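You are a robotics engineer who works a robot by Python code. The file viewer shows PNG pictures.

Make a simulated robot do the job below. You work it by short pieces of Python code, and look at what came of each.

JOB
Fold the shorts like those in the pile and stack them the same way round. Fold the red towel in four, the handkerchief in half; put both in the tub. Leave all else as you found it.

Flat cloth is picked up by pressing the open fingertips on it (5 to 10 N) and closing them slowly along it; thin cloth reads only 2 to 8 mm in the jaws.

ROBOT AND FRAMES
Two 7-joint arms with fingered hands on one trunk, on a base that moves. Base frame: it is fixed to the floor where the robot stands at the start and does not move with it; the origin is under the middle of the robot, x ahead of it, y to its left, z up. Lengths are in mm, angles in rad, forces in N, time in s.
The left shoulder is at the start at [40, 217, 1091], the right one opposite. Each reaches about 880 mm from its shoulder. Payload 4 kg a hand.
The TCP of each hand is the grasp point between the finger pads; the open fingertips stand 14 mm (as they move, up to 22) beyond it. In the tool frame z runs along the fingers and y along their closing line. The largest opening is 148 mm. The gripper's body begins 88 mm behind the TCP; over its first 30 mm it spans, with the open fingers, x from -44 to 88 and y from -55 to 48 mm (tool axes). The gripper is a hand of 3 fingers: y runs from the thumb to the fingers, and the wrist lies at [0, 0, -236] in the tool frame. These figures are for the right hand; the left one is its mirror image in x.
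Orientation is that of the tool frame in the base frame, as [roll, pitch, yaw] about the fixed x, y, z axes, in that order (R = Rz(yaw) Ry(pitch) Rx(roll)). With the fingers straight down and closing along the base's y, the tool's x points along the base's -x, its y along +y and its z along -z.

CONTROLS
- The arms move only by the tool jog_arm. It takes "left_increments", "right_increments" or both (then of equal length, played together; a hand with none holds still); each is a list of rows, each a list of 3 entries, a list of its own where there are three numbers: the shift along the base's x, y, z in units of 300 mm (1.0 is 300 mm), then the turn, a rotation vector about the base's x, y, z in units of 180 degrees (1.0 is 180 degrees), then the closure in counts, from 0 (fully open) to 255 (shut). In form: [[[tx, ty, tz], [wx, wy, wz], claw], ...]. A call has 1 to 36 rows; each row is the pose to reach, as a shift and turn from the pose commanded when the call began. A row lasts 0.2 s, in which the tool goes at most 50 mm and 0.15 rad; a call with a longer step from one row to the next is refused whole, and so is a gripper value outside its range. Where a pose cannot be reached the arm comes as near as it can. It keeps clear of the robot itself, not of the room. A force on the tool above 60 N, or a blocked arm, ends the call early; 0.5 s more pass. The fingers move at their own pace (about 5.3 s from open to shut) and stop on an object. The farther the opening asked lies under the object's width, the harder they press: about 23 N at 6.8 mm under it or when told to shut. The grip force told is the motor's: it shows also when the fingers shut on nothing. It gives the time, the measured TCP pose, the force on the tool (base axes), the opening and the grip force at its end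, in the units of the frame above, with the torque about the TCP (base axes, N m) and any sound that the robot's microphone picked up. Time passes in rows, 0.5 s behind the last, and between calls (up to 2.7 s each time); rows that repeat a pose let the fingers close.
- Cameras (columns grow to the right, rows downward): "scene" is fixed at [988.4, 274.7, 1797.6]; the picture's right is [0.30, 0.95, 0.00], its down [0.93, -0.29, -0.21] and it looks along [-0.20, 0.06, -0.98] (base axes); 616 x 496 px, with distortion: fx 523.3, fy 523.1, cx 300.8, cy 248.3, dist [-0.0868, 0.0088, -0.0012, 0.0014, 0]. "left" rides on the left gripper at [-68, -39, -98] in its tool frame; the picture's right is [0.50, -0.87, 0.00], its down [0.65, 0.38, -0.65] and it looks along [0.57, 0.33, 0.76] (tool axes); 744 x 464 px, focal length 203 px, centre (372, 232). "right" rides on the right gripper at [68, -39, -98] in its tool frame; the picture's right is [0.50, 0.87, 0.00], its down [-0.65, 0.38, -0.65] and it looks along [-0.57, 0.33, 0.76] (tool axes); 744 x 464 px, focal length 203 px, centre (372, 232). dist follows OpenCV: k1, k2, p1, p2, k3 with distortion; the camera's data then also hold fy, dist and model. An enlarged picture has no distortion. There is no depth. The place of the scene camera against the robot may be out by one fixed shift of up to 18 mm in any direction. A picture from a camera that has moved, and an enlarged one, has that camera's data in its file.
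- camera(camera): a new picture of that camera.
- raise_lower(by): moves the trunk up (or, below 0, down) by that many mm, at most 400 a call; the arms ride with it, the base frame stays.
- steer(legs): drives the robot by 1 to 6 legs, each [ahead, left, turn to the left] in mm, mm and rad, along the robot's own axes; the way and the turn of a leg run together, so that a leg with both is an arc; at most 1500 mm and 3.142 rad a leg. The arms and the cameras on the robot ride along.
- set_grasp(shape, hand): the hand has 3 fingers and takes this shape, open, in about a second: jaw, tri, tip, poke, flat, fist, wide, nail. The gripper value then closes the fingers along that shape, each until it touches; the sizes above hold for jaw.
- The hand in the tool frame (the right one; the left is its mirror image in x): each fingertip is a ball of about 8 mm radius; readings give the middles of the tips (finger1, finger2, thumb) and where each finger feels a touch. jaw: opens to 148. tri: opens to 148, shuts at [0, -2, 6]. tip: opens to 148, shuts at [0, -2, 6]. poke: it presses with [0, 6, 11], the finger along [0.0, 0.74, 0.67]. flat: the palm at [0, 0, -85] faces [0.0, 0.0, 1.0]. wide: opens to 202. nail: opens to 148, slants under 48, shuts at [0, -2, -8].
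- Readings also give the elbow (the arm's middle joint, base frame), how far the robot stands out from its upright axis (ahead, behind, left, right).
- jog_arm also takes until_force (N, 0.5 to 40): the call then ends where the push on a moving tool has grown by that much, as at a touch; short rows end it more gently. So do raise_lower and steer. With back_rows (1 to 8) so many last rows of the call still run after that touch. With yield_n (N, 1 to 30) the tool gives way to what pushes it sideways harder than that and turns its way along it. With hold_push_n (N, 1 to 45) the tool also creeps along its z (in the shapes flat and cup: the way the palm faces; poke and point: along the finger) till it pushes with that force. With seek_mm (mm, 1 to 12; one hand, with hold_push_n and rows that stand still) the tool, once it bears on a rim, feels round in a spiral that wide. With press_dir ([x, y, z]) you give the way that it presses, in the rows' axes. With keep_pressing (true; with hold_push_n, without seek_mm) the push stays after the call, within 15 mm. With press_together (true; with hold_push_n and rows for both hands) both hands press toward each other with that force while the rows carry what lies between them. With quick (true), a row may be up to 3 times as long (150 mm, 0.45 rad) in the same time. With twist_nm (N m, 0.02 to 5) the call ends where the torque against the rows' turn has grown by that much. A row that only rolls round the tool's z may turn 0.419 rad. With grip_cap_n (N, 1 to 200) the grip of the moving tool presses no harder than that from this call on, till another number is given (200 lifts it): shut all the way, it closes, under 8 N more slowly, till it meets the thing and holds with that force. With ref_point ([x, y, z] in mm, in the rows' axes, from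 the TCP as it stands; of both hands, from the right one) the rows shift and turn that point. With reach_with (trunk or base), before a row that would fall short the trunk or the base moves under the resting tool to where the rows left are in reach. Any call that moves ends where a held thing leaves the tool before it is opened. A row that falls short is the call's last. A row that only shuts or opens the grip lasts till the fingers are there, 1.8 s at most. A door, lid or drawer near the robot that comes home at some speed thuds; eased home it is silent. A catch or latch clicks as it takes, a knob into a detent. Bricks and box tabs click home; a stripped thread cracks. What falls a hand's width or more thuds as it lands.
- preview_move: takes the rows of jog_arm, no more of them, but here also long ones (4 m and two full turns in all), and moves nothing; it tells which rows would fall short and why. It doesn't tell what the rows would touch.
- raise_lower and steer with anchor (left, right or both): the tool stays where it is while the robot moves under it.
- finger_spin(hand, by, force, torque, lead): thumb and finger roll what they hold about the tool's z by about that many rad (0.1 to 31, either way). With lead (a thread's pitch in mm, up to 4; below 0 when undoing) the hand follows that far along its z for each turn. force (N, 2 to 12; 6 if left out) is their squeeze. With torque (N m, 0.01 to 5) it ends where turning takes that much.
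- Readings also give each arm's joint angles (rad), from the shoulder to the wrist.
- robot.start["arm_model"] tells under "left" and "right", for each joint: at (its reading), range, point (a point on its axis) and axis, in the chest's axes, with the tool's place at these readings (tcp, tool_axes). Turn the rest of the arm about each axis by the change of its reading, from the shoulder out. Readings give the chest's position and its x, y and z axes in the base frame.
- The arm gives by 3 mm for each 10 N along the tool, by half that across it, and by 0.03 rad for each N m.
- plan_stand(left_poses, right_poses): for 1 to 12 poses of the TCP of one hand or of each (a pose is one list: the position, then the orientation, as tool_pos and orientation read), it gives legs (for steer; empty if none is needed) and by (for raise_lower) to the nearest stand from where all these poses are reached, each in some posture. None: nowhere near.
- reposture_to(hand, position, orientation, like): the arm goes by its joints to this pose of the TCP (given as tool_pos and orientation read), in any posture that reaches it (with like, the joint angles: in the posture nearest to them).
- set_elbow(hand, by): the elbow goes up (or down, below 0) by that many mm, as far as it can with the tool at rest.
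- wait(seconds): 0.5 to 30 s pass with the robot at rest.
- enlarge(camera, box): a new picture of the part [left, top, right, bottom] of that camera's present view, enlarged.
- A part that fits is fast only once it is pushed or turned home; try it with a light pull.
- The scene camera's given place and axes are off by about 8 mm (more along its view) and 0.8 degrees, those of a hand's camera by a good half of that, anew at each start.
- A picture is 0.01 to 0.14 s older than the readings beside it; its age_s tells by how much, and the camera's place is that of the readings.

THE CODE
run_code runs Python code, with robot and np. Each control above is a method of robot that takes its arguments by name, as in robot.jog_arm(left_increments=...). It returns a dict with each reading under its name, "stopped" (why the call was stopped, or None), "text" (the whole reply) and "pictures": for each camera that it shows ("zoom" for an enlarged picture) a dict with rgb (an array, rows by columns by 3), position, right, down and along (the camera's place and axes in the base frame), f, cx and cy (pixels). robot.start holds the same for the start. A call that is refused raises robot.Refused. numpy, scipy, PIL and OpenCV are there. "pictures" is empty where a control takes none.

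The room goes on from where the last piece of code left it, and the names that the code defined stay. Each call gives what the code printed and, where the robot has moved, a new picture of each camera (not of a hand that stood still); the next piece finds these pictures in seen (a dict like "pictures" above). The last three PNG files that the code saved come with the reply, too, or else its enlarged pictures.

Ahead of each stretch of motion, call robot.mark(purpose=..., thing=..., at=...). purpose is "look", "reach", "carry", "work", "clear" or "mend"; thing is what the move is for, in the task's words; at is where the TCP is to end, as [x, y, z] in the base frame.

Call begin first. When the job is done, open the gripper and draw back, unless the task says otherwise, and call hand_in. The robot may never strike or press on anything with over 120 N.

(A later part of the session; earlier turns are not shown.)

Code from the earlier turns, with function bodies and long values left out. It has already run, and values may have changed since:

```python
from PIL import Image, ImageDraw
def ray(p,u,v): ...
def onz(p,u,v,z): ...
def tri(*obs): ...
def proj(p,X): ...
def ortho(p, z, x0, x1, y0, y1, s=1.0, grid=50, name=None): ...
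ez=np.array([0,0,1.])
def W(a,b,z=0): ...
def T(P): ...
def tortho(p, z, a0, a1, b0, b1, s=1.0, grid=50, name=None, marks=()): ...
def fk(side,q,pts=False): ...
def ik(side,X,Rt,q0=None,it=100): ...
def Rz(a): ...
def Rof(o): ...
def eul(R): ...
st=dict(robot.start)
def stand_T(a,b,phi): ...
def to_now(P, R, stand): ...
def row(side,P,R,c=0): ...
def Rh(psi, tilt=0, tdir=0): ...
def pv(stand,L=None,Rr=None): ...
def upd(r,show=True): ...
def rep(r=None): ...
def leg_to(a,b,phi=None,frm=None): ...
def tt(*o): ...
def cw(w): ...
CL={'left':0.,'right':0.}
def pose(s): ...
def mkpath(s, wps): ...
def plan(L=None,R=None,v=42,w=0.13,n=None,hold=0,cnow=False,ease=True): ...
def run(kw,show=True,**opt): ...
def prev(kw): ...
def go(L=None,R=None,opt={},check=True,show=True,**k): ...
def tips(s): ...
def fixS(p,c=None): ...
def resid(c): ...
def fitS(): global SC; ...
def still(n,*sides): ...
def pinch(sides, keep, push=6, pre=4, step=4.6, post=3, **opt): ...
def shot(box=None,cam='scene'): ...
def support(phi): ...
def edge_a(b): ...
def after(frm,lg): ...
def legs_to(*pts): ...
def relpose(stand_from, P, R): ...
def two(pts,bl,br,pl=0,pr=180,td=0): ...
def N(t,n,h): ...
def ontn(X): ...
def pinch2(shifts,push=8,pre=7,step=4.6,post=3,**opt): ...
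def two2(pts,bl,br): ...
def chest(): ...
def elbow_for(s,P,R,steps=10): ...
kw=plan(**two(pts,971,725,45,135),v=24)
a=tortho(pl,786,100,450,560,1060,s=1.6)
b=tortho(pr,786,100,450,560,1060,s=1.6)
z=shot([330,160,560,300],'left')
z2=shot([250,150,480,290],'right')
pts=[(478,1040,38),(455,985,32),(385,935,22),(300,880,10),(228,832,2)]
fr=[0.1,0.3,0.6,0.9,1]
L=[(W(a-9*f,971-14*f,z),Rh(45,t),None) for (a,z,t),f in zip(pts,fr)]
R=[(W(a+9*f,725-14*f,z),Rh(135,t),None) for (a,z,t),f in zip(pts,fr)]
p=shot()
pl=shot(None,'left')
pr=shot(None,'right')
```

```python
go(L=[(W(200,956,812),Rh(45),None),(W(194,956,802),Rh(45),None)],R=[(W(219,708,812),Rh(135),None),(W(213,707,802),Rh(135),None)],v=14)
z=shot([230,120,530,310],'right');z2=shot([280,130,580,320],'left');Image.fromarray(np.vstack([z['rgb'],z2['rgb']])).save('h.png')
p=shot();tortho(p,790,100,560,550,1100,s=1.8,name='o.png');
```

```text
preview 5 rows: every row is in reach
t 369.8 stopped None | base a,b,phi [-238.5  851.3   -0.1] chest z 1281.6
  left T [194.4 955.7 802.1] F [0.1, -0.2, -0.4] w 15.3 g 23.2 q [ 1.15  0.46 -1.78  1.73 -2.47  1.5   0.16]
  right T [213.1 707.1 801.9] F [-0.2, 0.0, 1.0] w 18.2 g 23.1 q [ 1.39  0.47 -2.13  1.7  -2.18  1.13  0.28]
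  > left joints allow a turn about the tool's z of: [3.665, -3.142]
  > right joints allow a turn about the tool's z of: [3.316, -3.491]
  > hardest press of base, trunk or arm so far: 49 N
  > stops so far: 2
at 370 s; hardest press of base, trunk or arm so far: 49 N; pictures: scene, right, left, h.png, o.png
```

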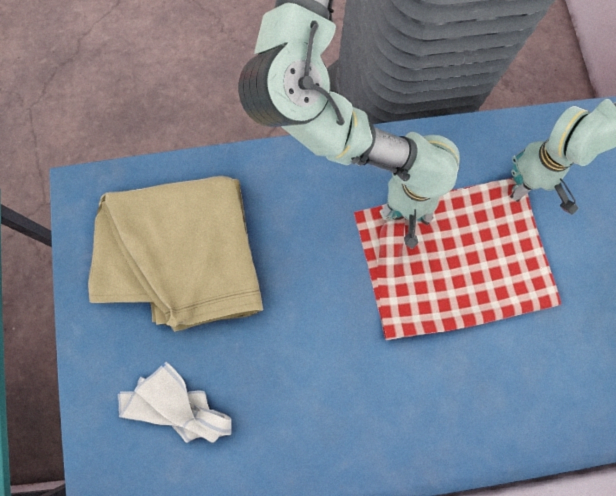

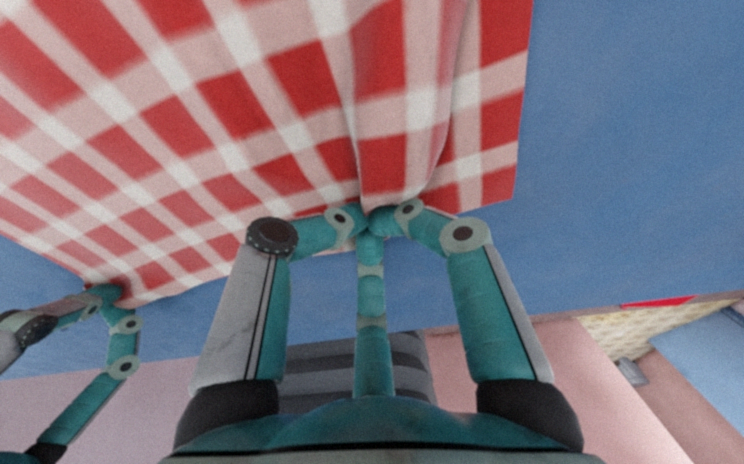

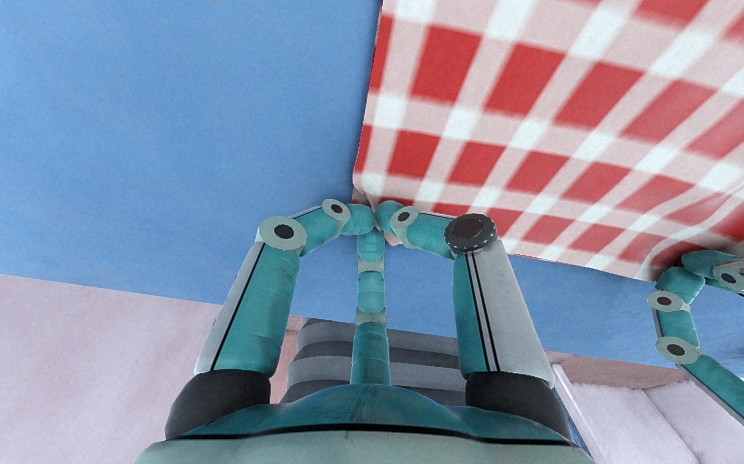

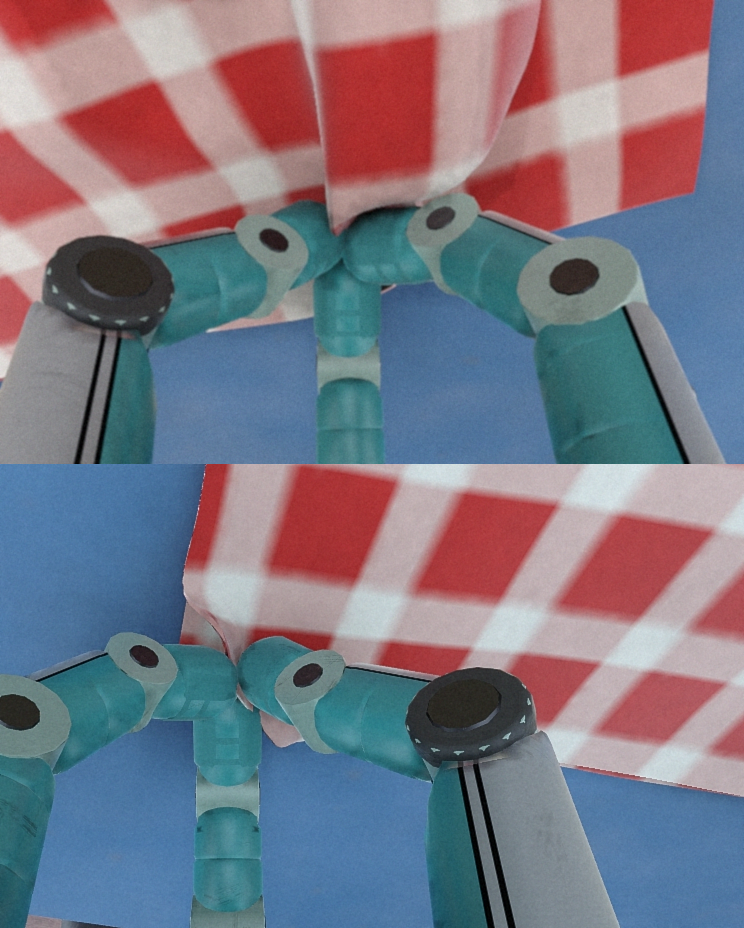

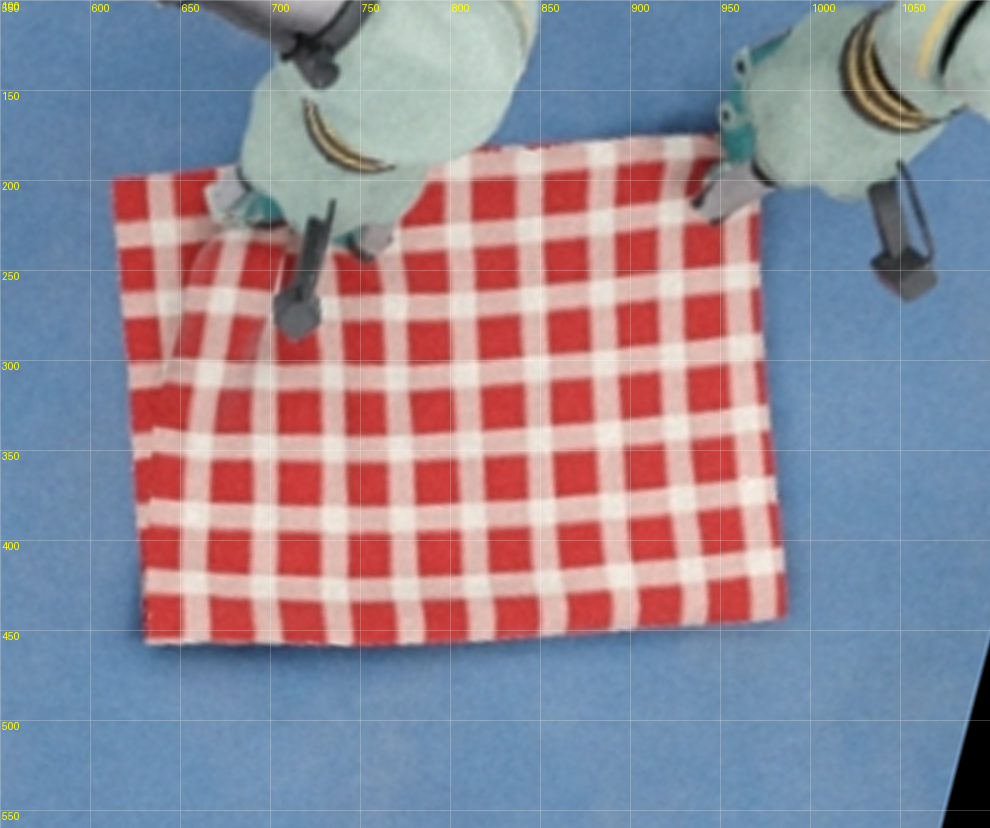

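```python
robot.mark(purpose='clear',thing='red towel',at=[float(x) for x in W(190,830,880)])
kw={}
for s in('left','right'):
    P,R=pose(s);d=R[:,1]*18;rows=[]
    for i in range(1,10):
        f=i/9;rows.append([[float(x) for x in d*f/300],[0,0,0],int(round(255+(cw(60)-255)*f))])
    rows.append(rows[-1])
    for dz in (12,35,60,75): rows.append([[float(x) for x in (d+ez*dz)/300],[0,0,0],int(cw(60))])
    kw[s+'_increments']=rows
run(kw)
z=shot([230,80,560,290],'right');z2=shot([250,80,580,290],'left');Image.fromarray(np.vstack([z['rgb'],z2['rgb']])).save('h.png')
p=shot();tortho(p,790,100,560,550,1100,s=1.8,name='o.png');
```

```text
t 373.2 stopped None | base a,b,phi [-238.5  851.3   -0.1] chest z 1281.7
  left T [181.6 968.1 877.3] F [-0.5, 0.3, -1.5] w 59.8 g 0.0 q [ 1.28  0.54 -1.76  1.94 -2.42  1.63  0.2 ]
  right T [200.2 694.7 876.8] F [-0.1, 0.3, 0.8] w 59.5 g 0.1 q [ 1.56  0.55 -2.14  1.91 -2.14  1.22  0.3 ]
  > left joints allow a turn about the tool's z of: [3.665, -3.142]
  > right joints allow a turn about the tool's z of: [3.316, -3.491]
  > hardest press of base, trunk or arm so far: 49 N
  > stops so far: 2
at 373 s; hardest press of base, trunk or arm so far: 49 N; pictures: scene, right, left, h.png, o.png
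```

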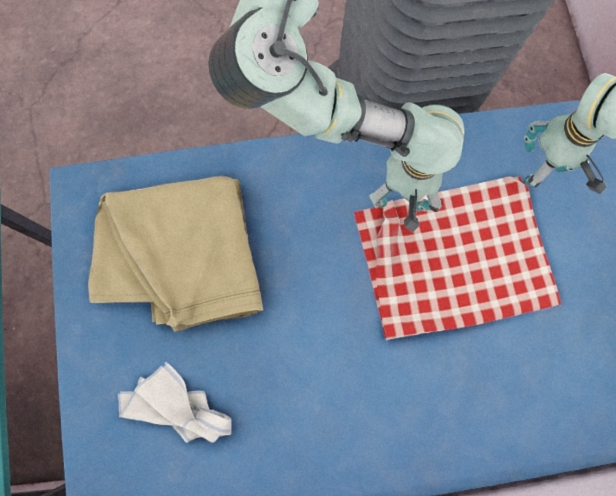

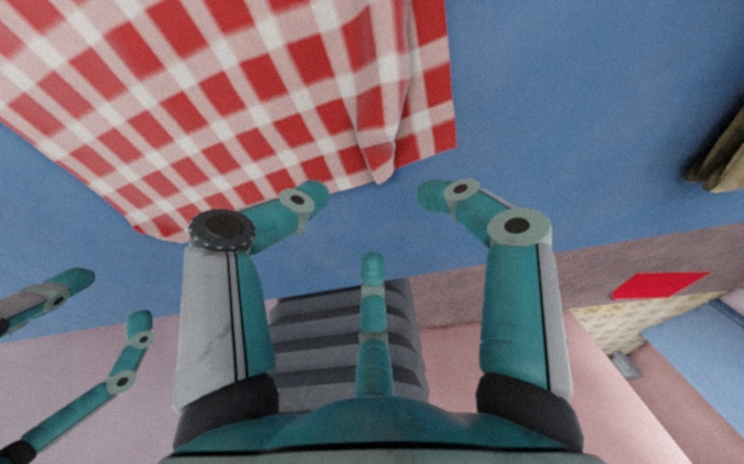

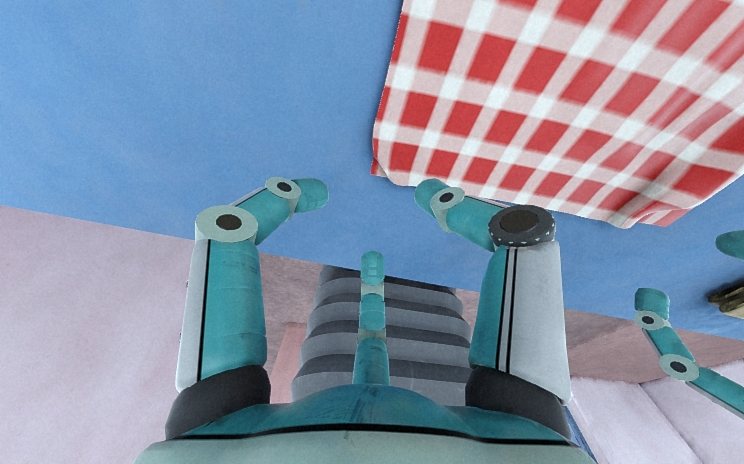

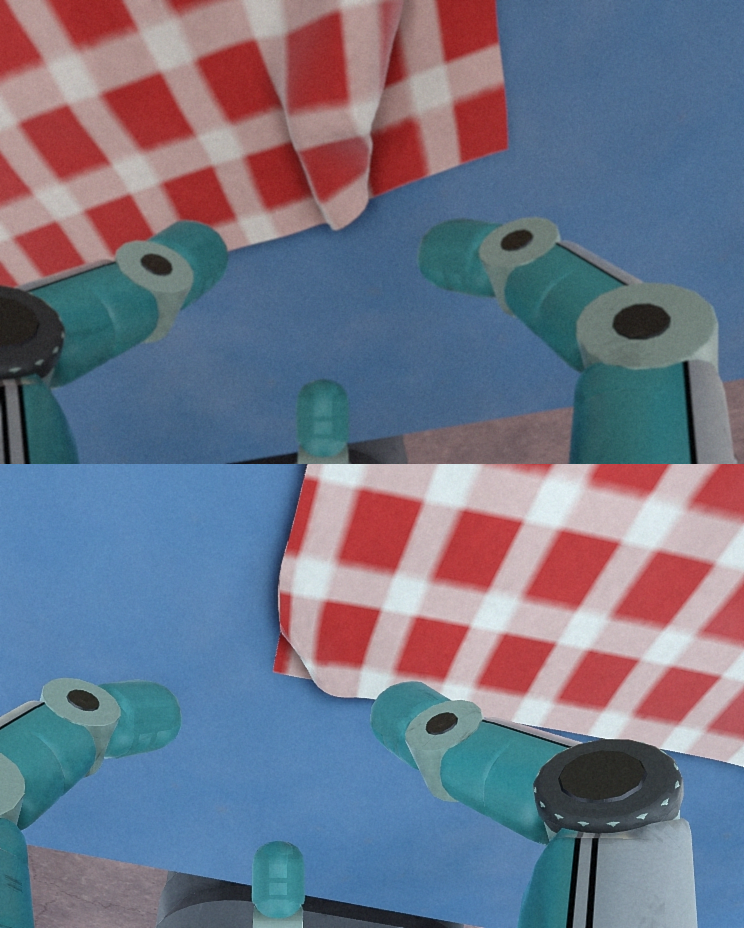

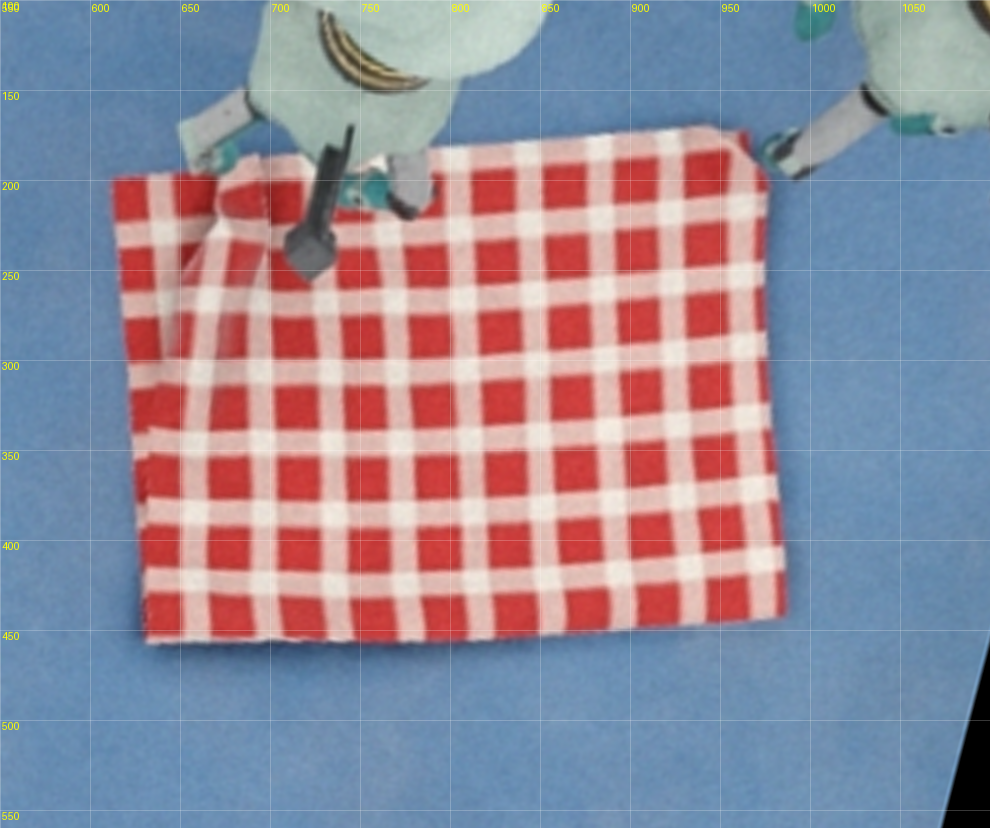

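```python
z=shot([320,70,470,200],'right');z2=shot([590,170,700,240],'left');z3=shot([340,180,430,270])
for n,q in (('a.png',z),('b.png',z2),('c.png',z3)): Image.fromarray(q['rgb']).resize((int(q['rgb'].shape[1]*1.5),int(q['rgb'].shape[0]*1.5)),Image.LANCZOS).save(n)
```

```text
at 373 s; hardest press of base, trunk or arm so far: 49 N; pictures: a.png, b.png, c.png
```

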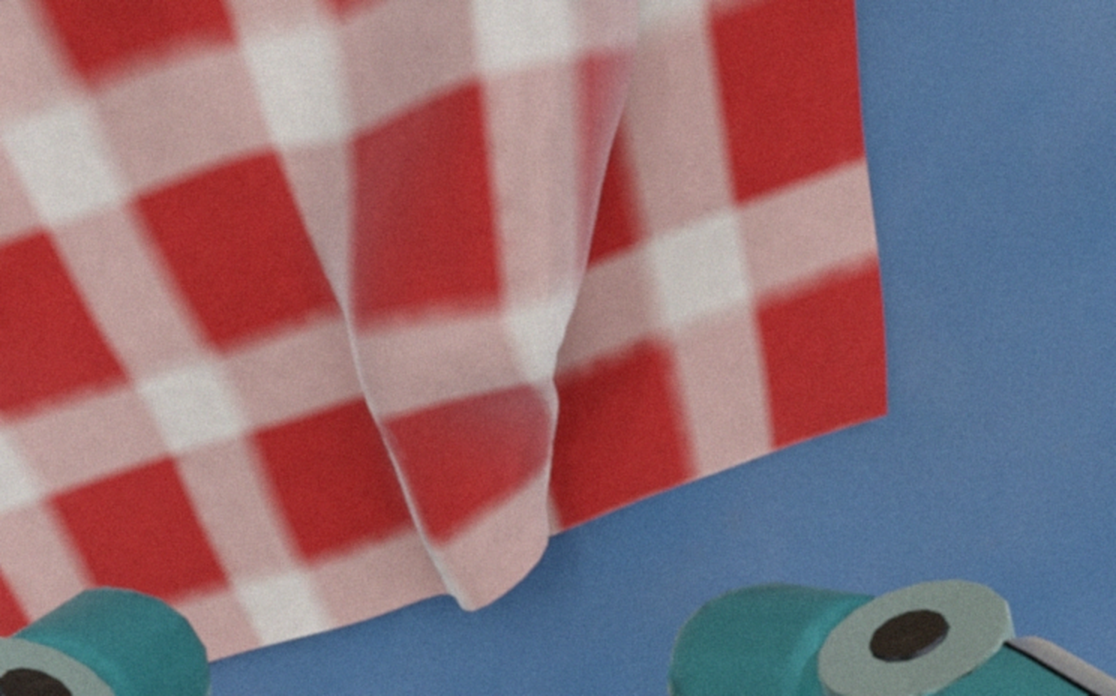

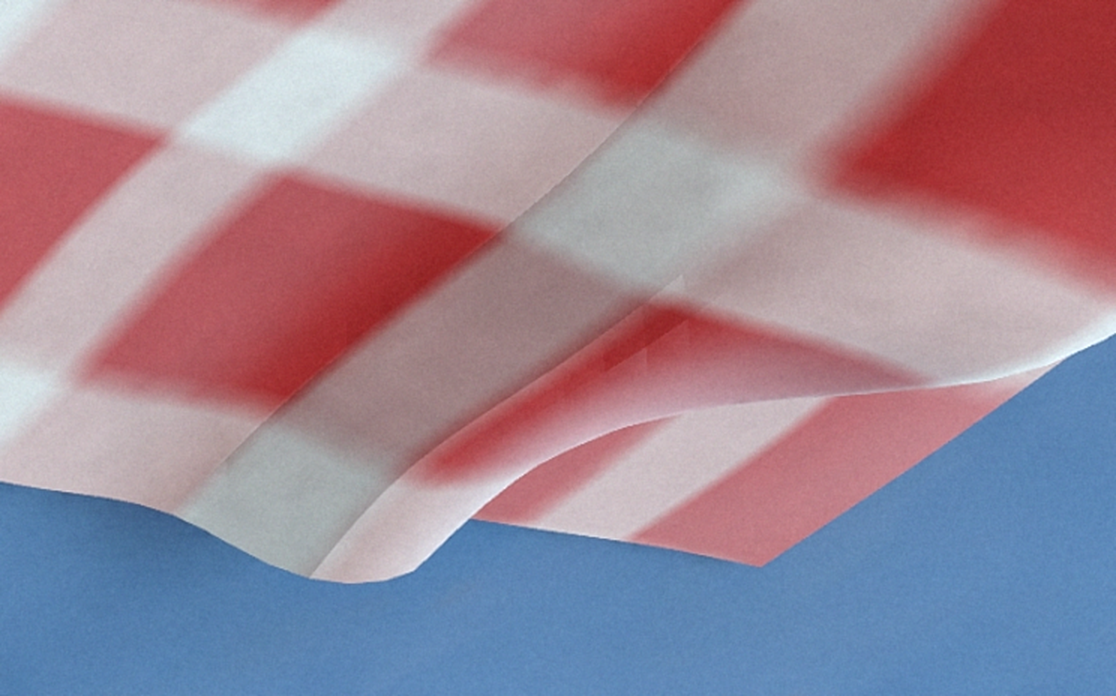

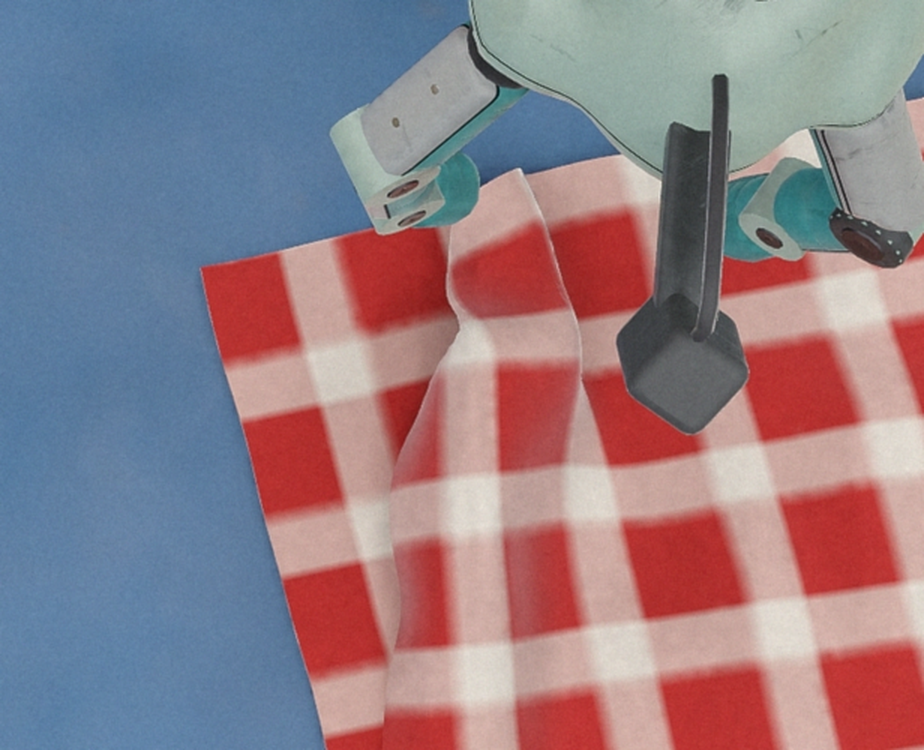

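```python
print(z['rgb'].shape,z3['rgb'].shape,z2['rgb'].shape)
def q(pic,u,v): return (pic,u/1.5,v/1.5)
print('top-left tip',tt(q(z,468,609),q(z3,521,170)),tt(q(z,468,609),q(z2,315,578)),tt(q(z3,521,170),q(z2,315,578)))
print('red/pink left',tt(q(z,437,545),q(z3,540,222)),tt(q(z,437,545),q(z2,420,480)))
print('kink',tt(q(z,550,378),q(z3,462,315)))
print('stripe',tt(q(z,385,415),q(z3,570,315)))
print('lower corner',tt(q(z,886,413),q(z3,202,268)),tt(q(z,886,413),q(z2,762,567)))
for zz in (785,800,810,820): print(zz,[np.round(T(onz(z,u/1.5,v/1.5,zz))) for u,v in((468,609),(548,545),(445,595),(886,413))])
print(st['right_fingertips'])
```

```text
(464, 744, 3) (500, 616, 3) (464, 744, 3)
top-left tip (array([190.7, 690.9, 806.2]), array([1.1, 1.1])) (array([190.4, 692. , 805.8]), array([0.5, 0.5])) (array([190.6, 690.3, 804.6]), array([0.2, 0.2]))
red/pink left (array([204.5, 692.6, 808.9]), array([1.4, 1.4])) (array([202.9, 694.1, 805.3]), array([0.7, 0.7]))
kink (array([222.5, 670.8, 801.9]), array([0.8, 0.8]))
stripe (array([228.1, 694.4, 813. ]), array([1.8, 1.8]))
lower corner (array([195.8, 615.1, 780.8]), array([1.6, 1.6])) (array([199.4, 618.9, 791.6]), array([0.6, 0.6]))
785 [array([179., 694., 785.]), array([188., 677., 785.]), array([183., 698., 785.]), array([196., 617., 785.])]
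800 [array([187., 693., 800.]), array([195., 677., 800.]), array([191., 696., 800.]), array([202., 621., 800.])]
810 [array([192., 692., 810.]), array([199., 676., 810.]), array([195., 695., 810.]), array([206., 624., 810.])]
820 [array([197., 691., 820.]), array([204., 676., 820.]), array([200., 693., 820.]), array([211., 627., 820.])]
[[32.5, 19.0, 6.3], [-32.9, 19.7, 6.5], [0.6, -37.9, 6.7]]
at 373 s; hardest press of base, trunk or arm so far: 49 N; pictures: none, as the robot has not moved
```

```python
Rk=Rh(135,22,-12);tip=np.array([-45.9,26.8,6.3])
def tcp_for(a,b,z): return W(a,b,z)-Rk@tip
print([np.round(T(tcp_for(200,685,797)+Rk@np.array(t))) for t in([45.9,26.8,6],tip,[0,-53,6])])
robot.mark(purpose='mend',thing='red towel: untuck the top corner',at=[float(x) for x in tcp_for(200,590,803)])
go(R=[(tcp_for(160,688,830),Rk,cw(90)),(tcp_for(165,687,802),Rk,None),(tcp_for(178,686,797),Rk,None)],v=16,cnow=True,hold=1)
print([np.round(T(t),1) for t in tips('right')])
z=shot([280,130,500,300],'right');z3=shot([340,170,440,270]);Image.fromarray(z['rgb']).save('a.png');Image.fromarray(z3['rgb']).save('b.png')
```

```text
[array([259., 621., 826.]), array([200., 685., 797.]), array([283., 710., 828.])]
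preview 9 rows: every row is in reach
t 375.2 stopped None | base a,b,phi [-238.5  851.3   -0.1] chest z 1281.7
  left T [181.6 968.1 877.1] F [-0.5, 0.2, -1.4] w 59.8 g 0.1 q [ 1.28  0.54 -1.76  1.94 -2.42  1.63  0.19]
  right T [223.1 673.8 822.6] F [-0.4, -0.4, 0.5] w 89.4 g 0.1 q [ 1.44  0.52 -2.29  1.98 -2.84  1.29  0.75]
  > right joints allow a turn about the tool's z of: [2.443, -4.014]
  > hardest press of base, trunk or arm so far: 49 N
  > stops so far: 2
[array([236.7, 623.6, 826.3]), array([178.7, 686.7, 797.8]), array([260.1, 711.9, 827.4])]
at 375 s; hardest press of base, trunk or arm so far: 49 N; pictures: scene, right, a.png, b.png
```

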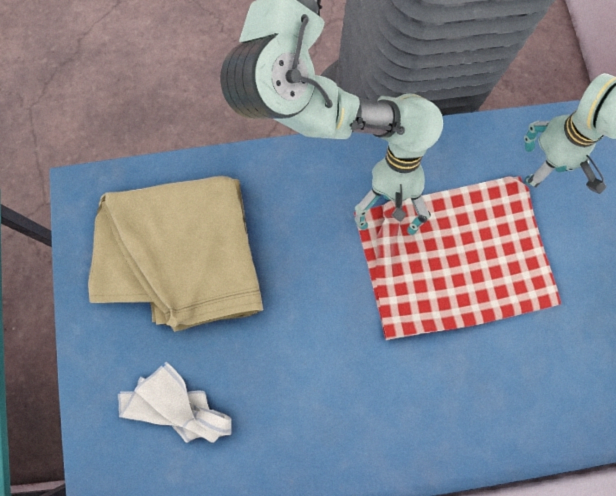

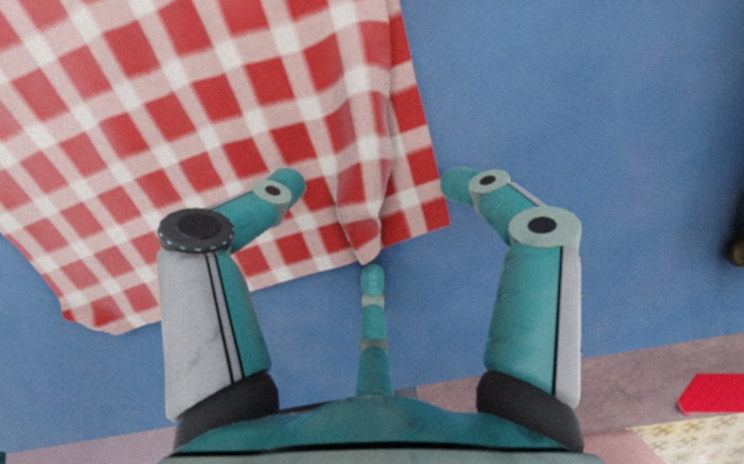

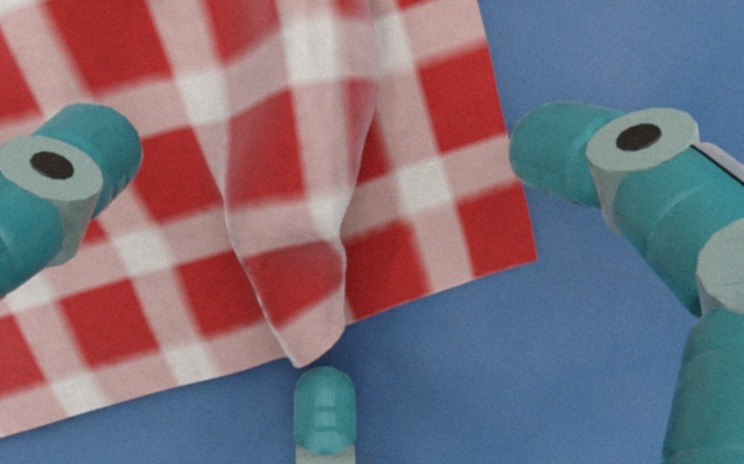

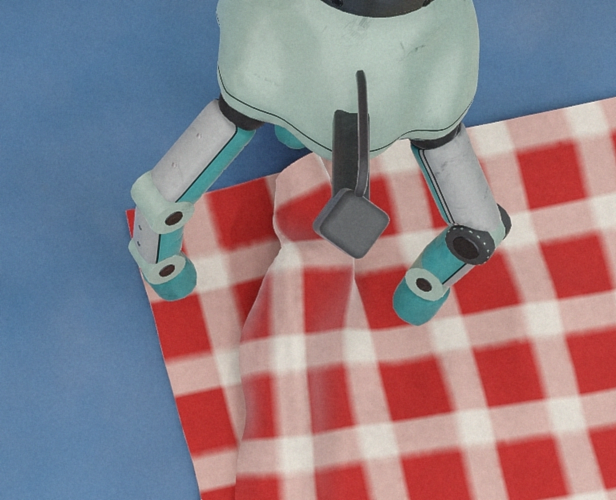

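```python
go(R=[(tcp_for(185,687,794.5),Rk,None),(tcp_for(208,685,795),Rk,None),(tcp_for(213,668,796),Rk,None)],v=9)
print([np.round(T(t),1) for t in tips('right')])
z=shot([280,130,500,300],'right');z3=shot([340,170,440,270]);Image.fromarray(z['rgb']).save('a.png');Image.fromarray(z3['rgb']).save('b.png')
```

```text
preview 7 rows: every row is in reach
t 376.9 stopped None | base a,b,phi [-238.5  851.3   -0.1] chest z 1281.7
  left T [181.6 968.1 877.1] F [-0.3, 0.3, -1.5] w 59.8 g 0.2 q [ 1.28  0.54 -1.76  1.94 -2.42  1.63  0.19]
  right T [258.4 655.7 821.6] F [-0.1, 0.1, 0.2] w 89.7 g 0.0 q [ 1.45  0.55 -2.26  1.87 -2.74  1.18  0.65]
  > right joints allow a turn about the tool's z of: [2.618, -3.84]
  > hardest press of base, trunk or arm so far: 49 N
  > stops so far: 2
[array([272. , 605.5, 825.3]), array([213.4, 667.6, 795.8]), array([295.4, 693.8, 826.4])]
at 377 s; hardest press of base, trunk or arm so far: 49 N; pictures: scene, right, a.png, b.png
```

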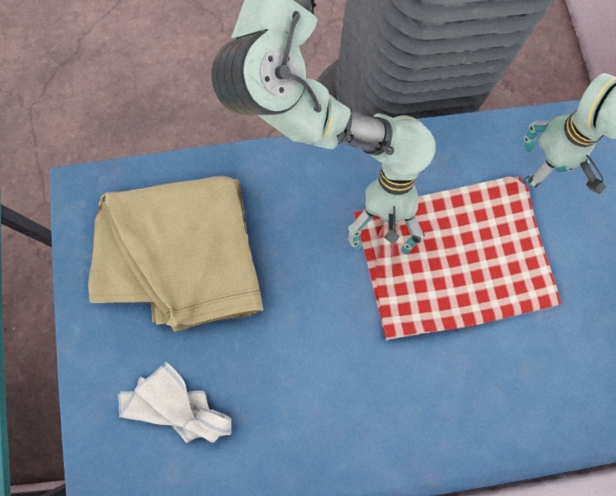

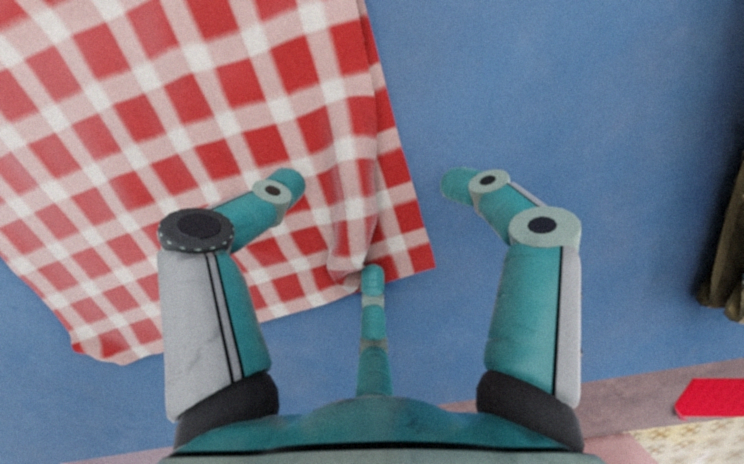

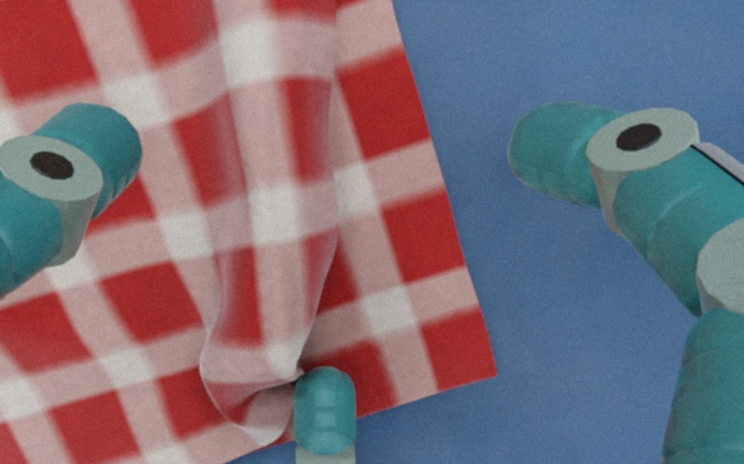

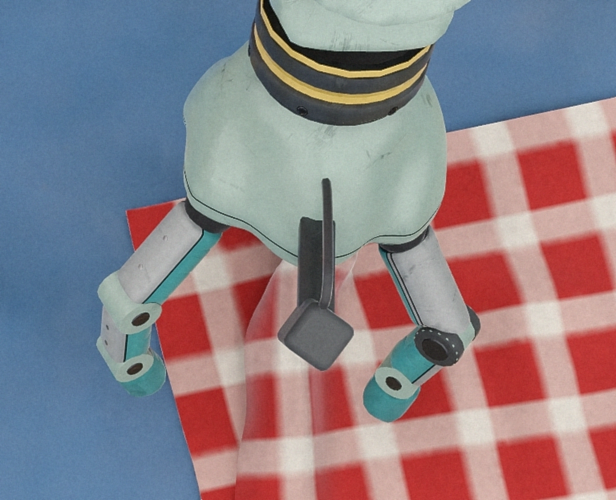

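```python
robot.mark(purpose='mend',thing='red towel: unroll the tucked corner',at=[float(x) for x in tcp_for(226,785,794)])
go(R=[(tcp_for(203,668,815),Rk,None),(tcp_for(205,695,826),Rk,None),(tcp_for(213,722,812),Rk,None),(tcp_for(214,724,798),Rk,None)],v=18,show=False)
d=W(226,780,0)-W(214,724,0)
rows=[[[0,0,0],[0,0,0],int(CL['right'])]]*4+[[[float(x) for x in d*f/300],[0,0,0],int(CL['right'])] for f in np.linspace(0,1,8)[1:]]
run({'right_increments':rows},hold_push_n=2.5,press_dir=[0,0,-1])
print([np.round(T(t),1) for t in tips('right')])
z=shot([280,130,560,330],'right');z3=shot([340,170,460,290]);Image.fromarray(z['rgb']).save('a.png');Image.fromarray(z3['rgb']).save('b.png')
```

```text
preview 7 rows: every row is in reach
t 381.5 stopped None | base a,b,phi [-238.5  851.3   -0.1] chest z 1282.0
  left T [181.8 968.9 876.8] F [0.2, 0.1, -0.8] w 59.8 g 0.1 q [ 1.28  0.54 -1.76  1.94 -2.42  1.63  0.2 ]
  right T [270.9 768.8 816.6] F [0.1, -0.2, 0.7] w 89.7 g 0.1 q [ 1.4   0.27 -2.18  1.72 -2.68  1.29  0.67]
  > right joints allow a turn about the tool's z of: [2.618, -4.014]
  > hardest press of base, trunk or arm so far: 49 N
  > stops so far: 2
[array([284.4, 718.6, 820.1]), array([226. , 780.9, 790.6]), array([307.9, 806.9, 821.8])]
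at 382 s; hardest press of base, trunk or arm so far: 49 N; pictures: scene, right, a.png, b.png
```

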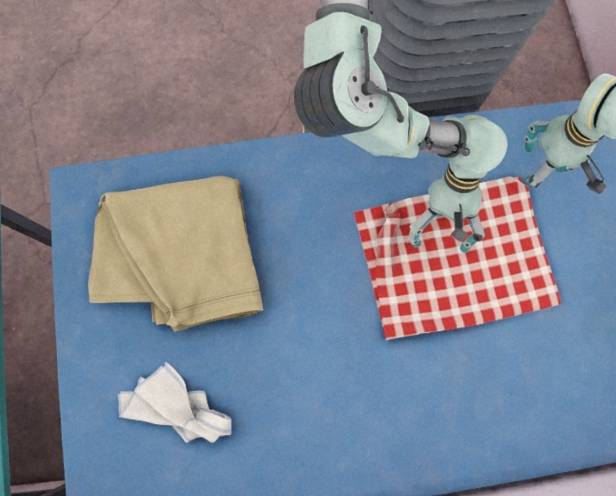

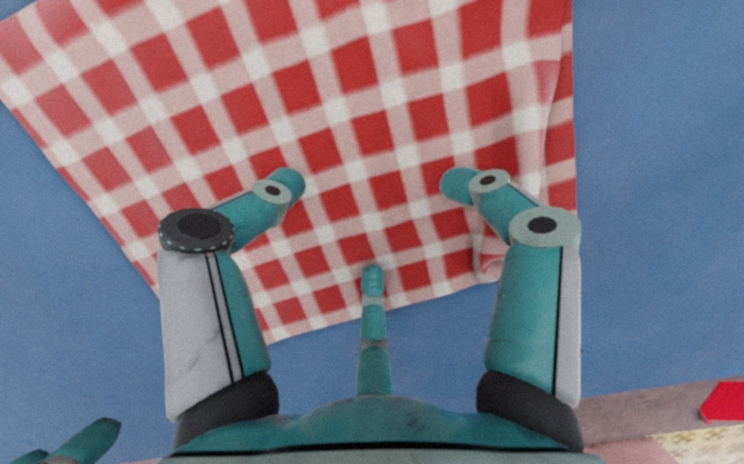

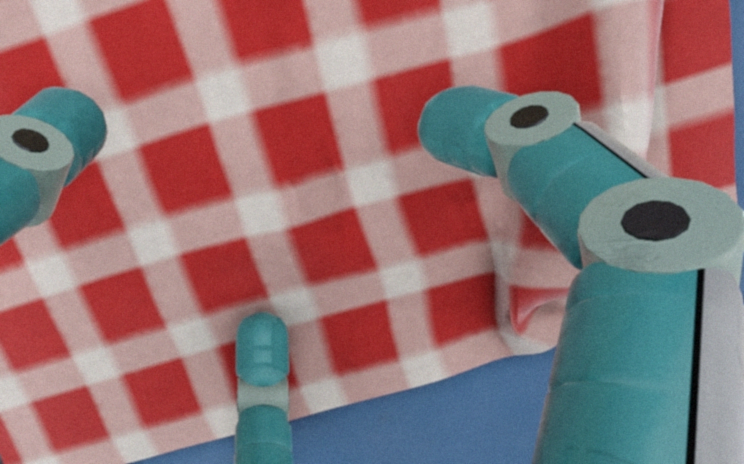

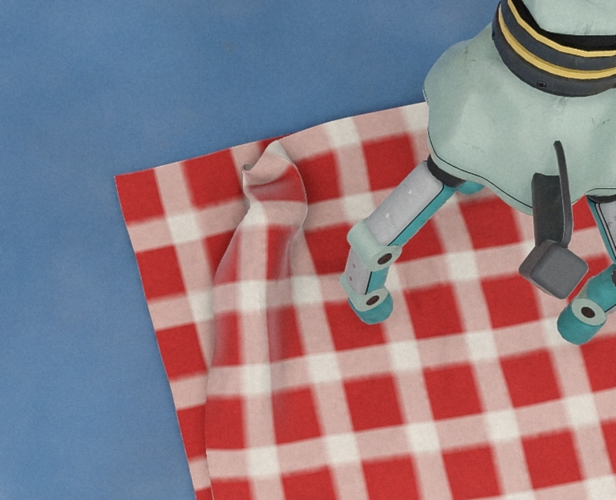

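```python
p=shot();tortho(p,786,100,560,550,1100,s=1.8,name='o.png');
u=np.array([452-186,809-792.]);u/=np.linalg.norm(u);print(u,np.degrees(np.arctan2(u[1],u[0])))
En=np.array([186,792.]);Ef=np.array([452,809.])
PN=En+u*(17-21.5);PF=Ef-u*(19-21.5)
RN=Rh(34);RF=Rh(-26)
for ph,bb in((-25,851),(-25,820),(-30,851),(-22,830)):
    S2=stand_T(-268,bb,ph)
    for dz in (190,):
        print(ph,bb,pv(S2,[(W(*PF,900+dz),RF),(W(*PF,795+dz),RF)],[(W(*PN,900+dz),RN),(W(*PN,795+dz),RN)]))
        print(elbow_for('left',*to_now(W(*PF,795+dz),RF,S2)),elbow_for('right',*to_now(W(*PN,795+dz),RN,S2)))
legs_to((-268,851,-25));
```

```text
[0.998 0.064] 3.65678708998465
-25 851 every row is in reach
(array([ 162., 1164., 1266.]), array([ 1.55,  0.34, -1.85,  0.63, -1.85,  1.66, -1.81]), np.float64(0.3)) (array([ 163.,  710., 1235.]), array([ 1.44, -0.12, -1.61,  1.45, -2.29,  1.86,  1.52]), np.float64(0.0))
-25 820 every row is in reach
(array([ 151., 1199., 1271.]), array([ 1.56,  0.44, -1.86,  0.76, -1.85,  1.63, -1.78]), np.float64(0.1)) (array([ 156.,  737., 1232.]), array([ 1.43, -0.19, -1.6 ,  1.39, -2.3 ,  1.87,  1.53]), np.float64(0.0))
-30 851 every row is in reach
(array([ 139., 1228., 1273.]), array([ 1.57,  0.52, -1.85,  0.84, -1.87,  1.62, -1.69]), np.float64(0.1)) (array([ 154.,  747., 1236.]), array([ 1.44, -0.22, -1.61,  1.36, -2.28,  1.85,  1.45]), np.float64(0.0))
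-22 830 every row is in reach
(array([ 167., 1145., 1263.]), array([ 1.54,  0.28, -1.85,  0.56, -1.84,  1.67, -1.88]), np.float64(0.1)) (array([ 163.,  706., 1232.]), array([ 1.43, -0.11, -1.6 ,  1.47, -2.3 ,  1.87,  1.57]), np.float64(0.0))
leg [-28.91  -6.76  -0.44] clearance [54. 50. 46. 43. 41. 39. 37. 35. 35. 34.]
at 382 s; hardest press of base, trunk or arm so far: 49 N; pictures: scene, o.png
```

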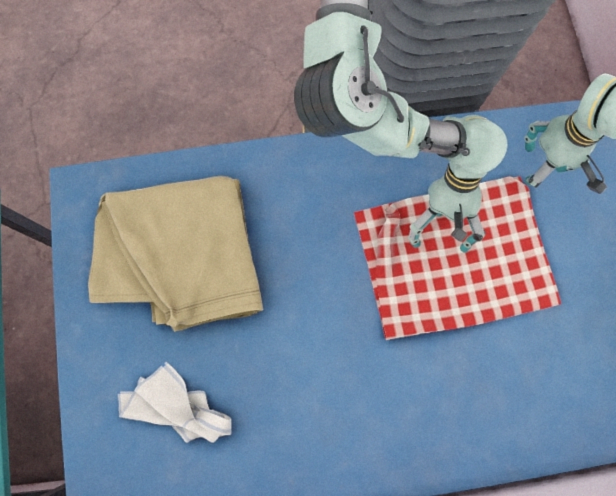

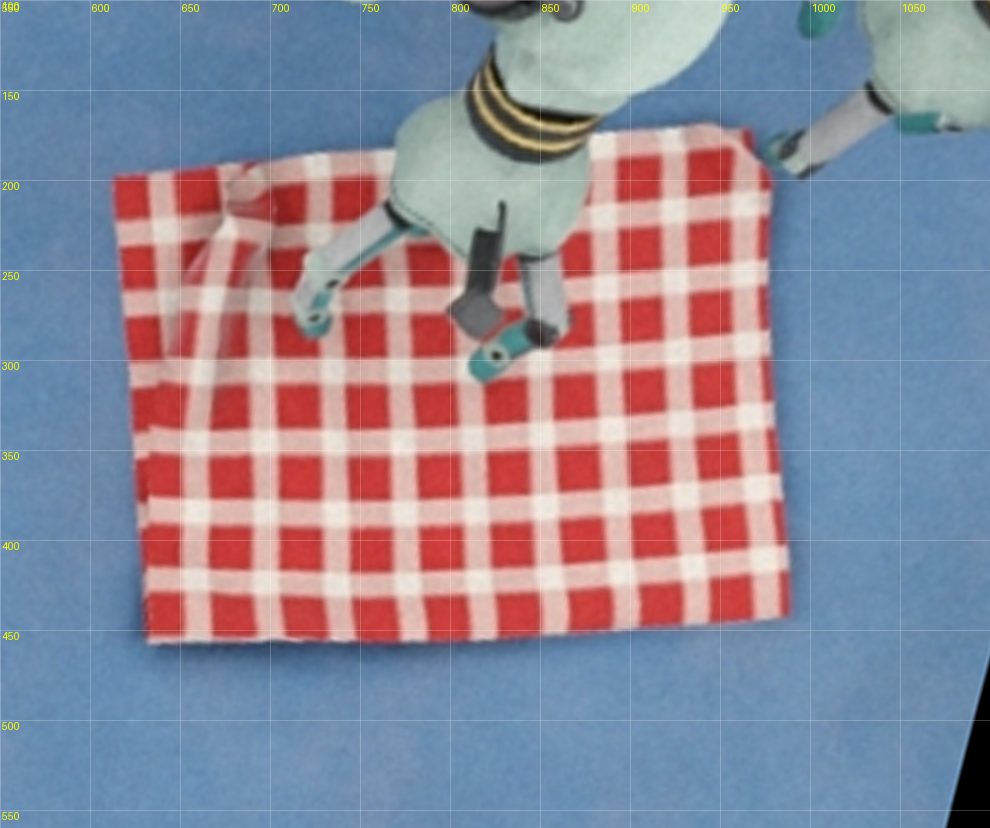

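```python
S2=stand_T(-268,840,-25)
PF=np.array([453,807.])-u*(19-21.5)
robot.mark(purpose='reach',thing='red towel, middle line for the second fold',at=[float(x) for x in W(*PN,797)])
Lp=to_now(W(*PF,860+180),RF,S2);Rp=to_now(W(*PN,860+180),RN,S2)
print(T(Lp[0]),T(Rp[0]))
go(L=[(W(320,1085,960),Rh(22),None),(Lp[0],Lp[1],cw(70))],R=[(W(235,810,920),Rh(105,10,-12),None),(Rp[0],Rp[1],cw(70))],show=False)
upd(robot.steer(legs=legs_to((-268,840,-25))))
upd(robot.raise_lower(by=-180))
p=shot();tortho(p,786,100,560,550,1100,s=1.8,name='o.png');
```

```text
[ 431.405 1126.435 1040.   ] [ 189.446  996.964 1040.   ]
preview 13 rows: every row is in reach
leg [-26.5  -17.58  -0.44] clearance [54. 49. 46. 43. 40. 38. 36. 35. 34. 34.]
t 388.0 stopped None | base a,b,phi [-264.   844.8  -24.7] chest z 1282.1
  left T [ 454.9  810.8 1040.1] F [0.2, 0.1, -0.8] w 69.2 g 0.1 q [ 1.66  0.4  -1.87  0.74 -1.86  1.75 -1.8 ]
  right T [ 181.   793.6 1039.8] F [0.0, 0.0, 0.8] w 70.7 g 0.1 q [ 1.58 -0.13 -1.59  1.48 -2.17  1.88  1.55]
  > hardest press of base, trunk or arm so far: 49 N
  > stops so far: 2
t 390.8 stopped None | base a,b,phi [-264.1  844.9  -24.7] chest z 1104.5
  left T [454.3 810.3 860.6] F [0.2, 0.0, -0.8] w 69.2 g 0.0 q [ 1.65  0.4  -1.84  0.74 -1.88  1.76 -1.81]
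  right T [179.7 793.1 860.6] F [-0.4, -0.5, 0.7] w 70.7 g 0.0 q [ 1.57 -0.13 -1.58  1.48 -2.19  1.89  1.55]
  > hardest press of base, trunk or arm so far: 49 N
  > stops so far: 2
at 391 s; hardest press of base, trunk or arm so far: 49 N; pictures: scene, right, left, o.png
```

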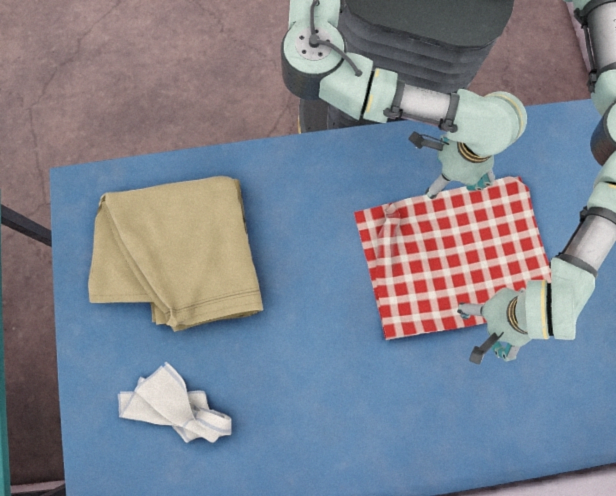

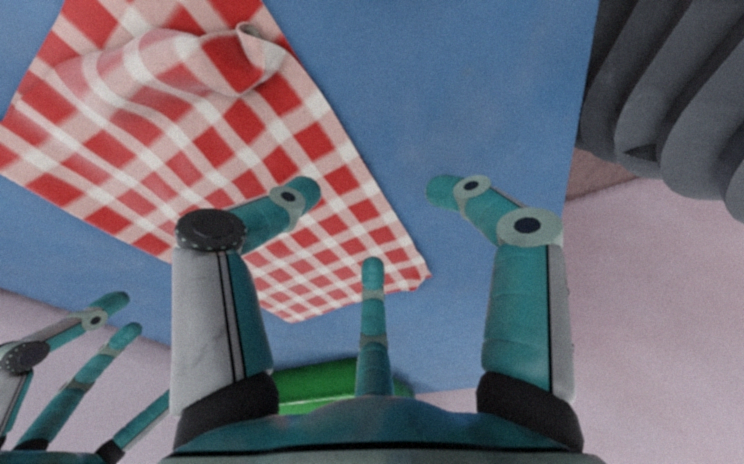

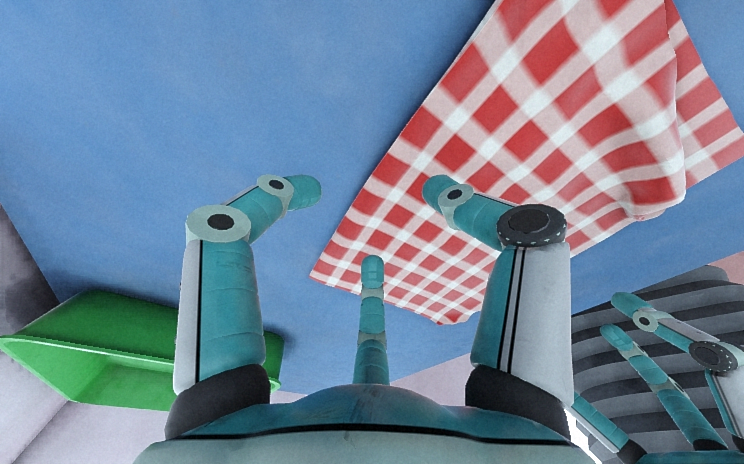

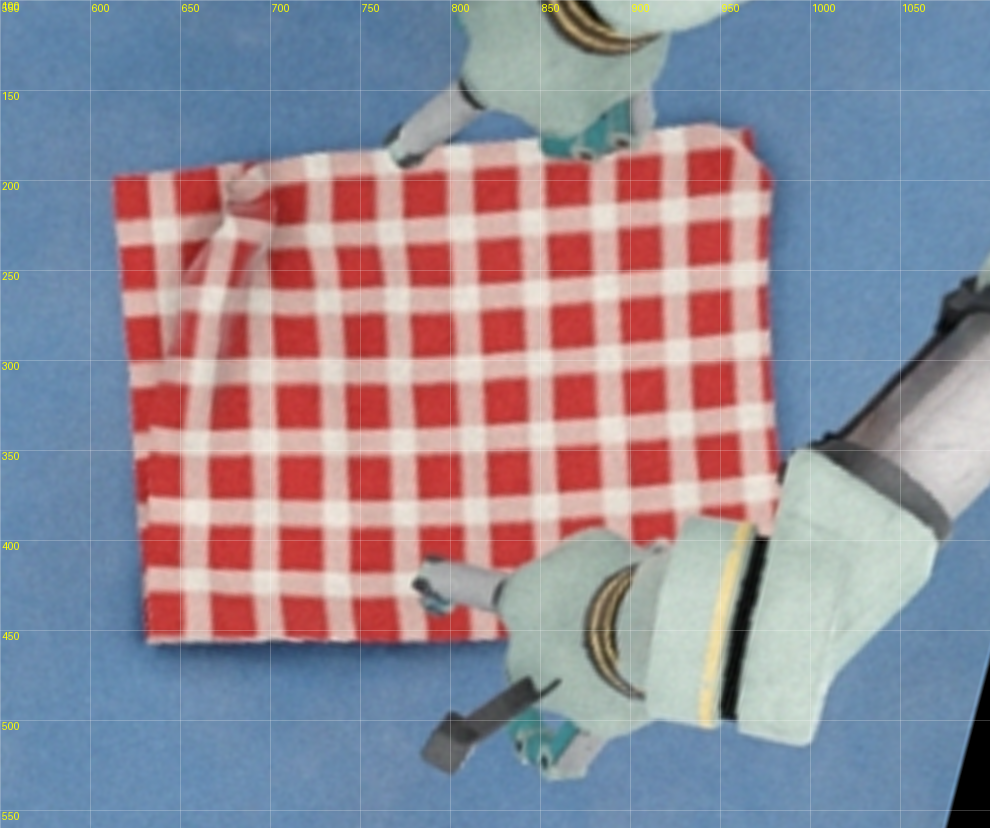

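```python
pl=shot(None,'left');pr=shot(None,'right')
mk=[T(t) for s in('left','right') for t in tips(s)];print(np.round(mk))
a=tortho(pr,785,130,290,590,1000,s=2.4,marks=mk);b=tortho(pl,792,350,510,590,1000,s=2.4,marks=mk)
Image.fromarray(np.vstack([a,b])).save('o.png')
```

```text
[[497. 813. 855.]
 [430. 846. 855.]
 [436. 772. 855.]
 [135. 790. 855.]
 [198. 832. 855.]
 [203. 757. 854.]]
at 391 s; hardest press of base, trunk or arm so far: 49 N; pictures: o.png
```

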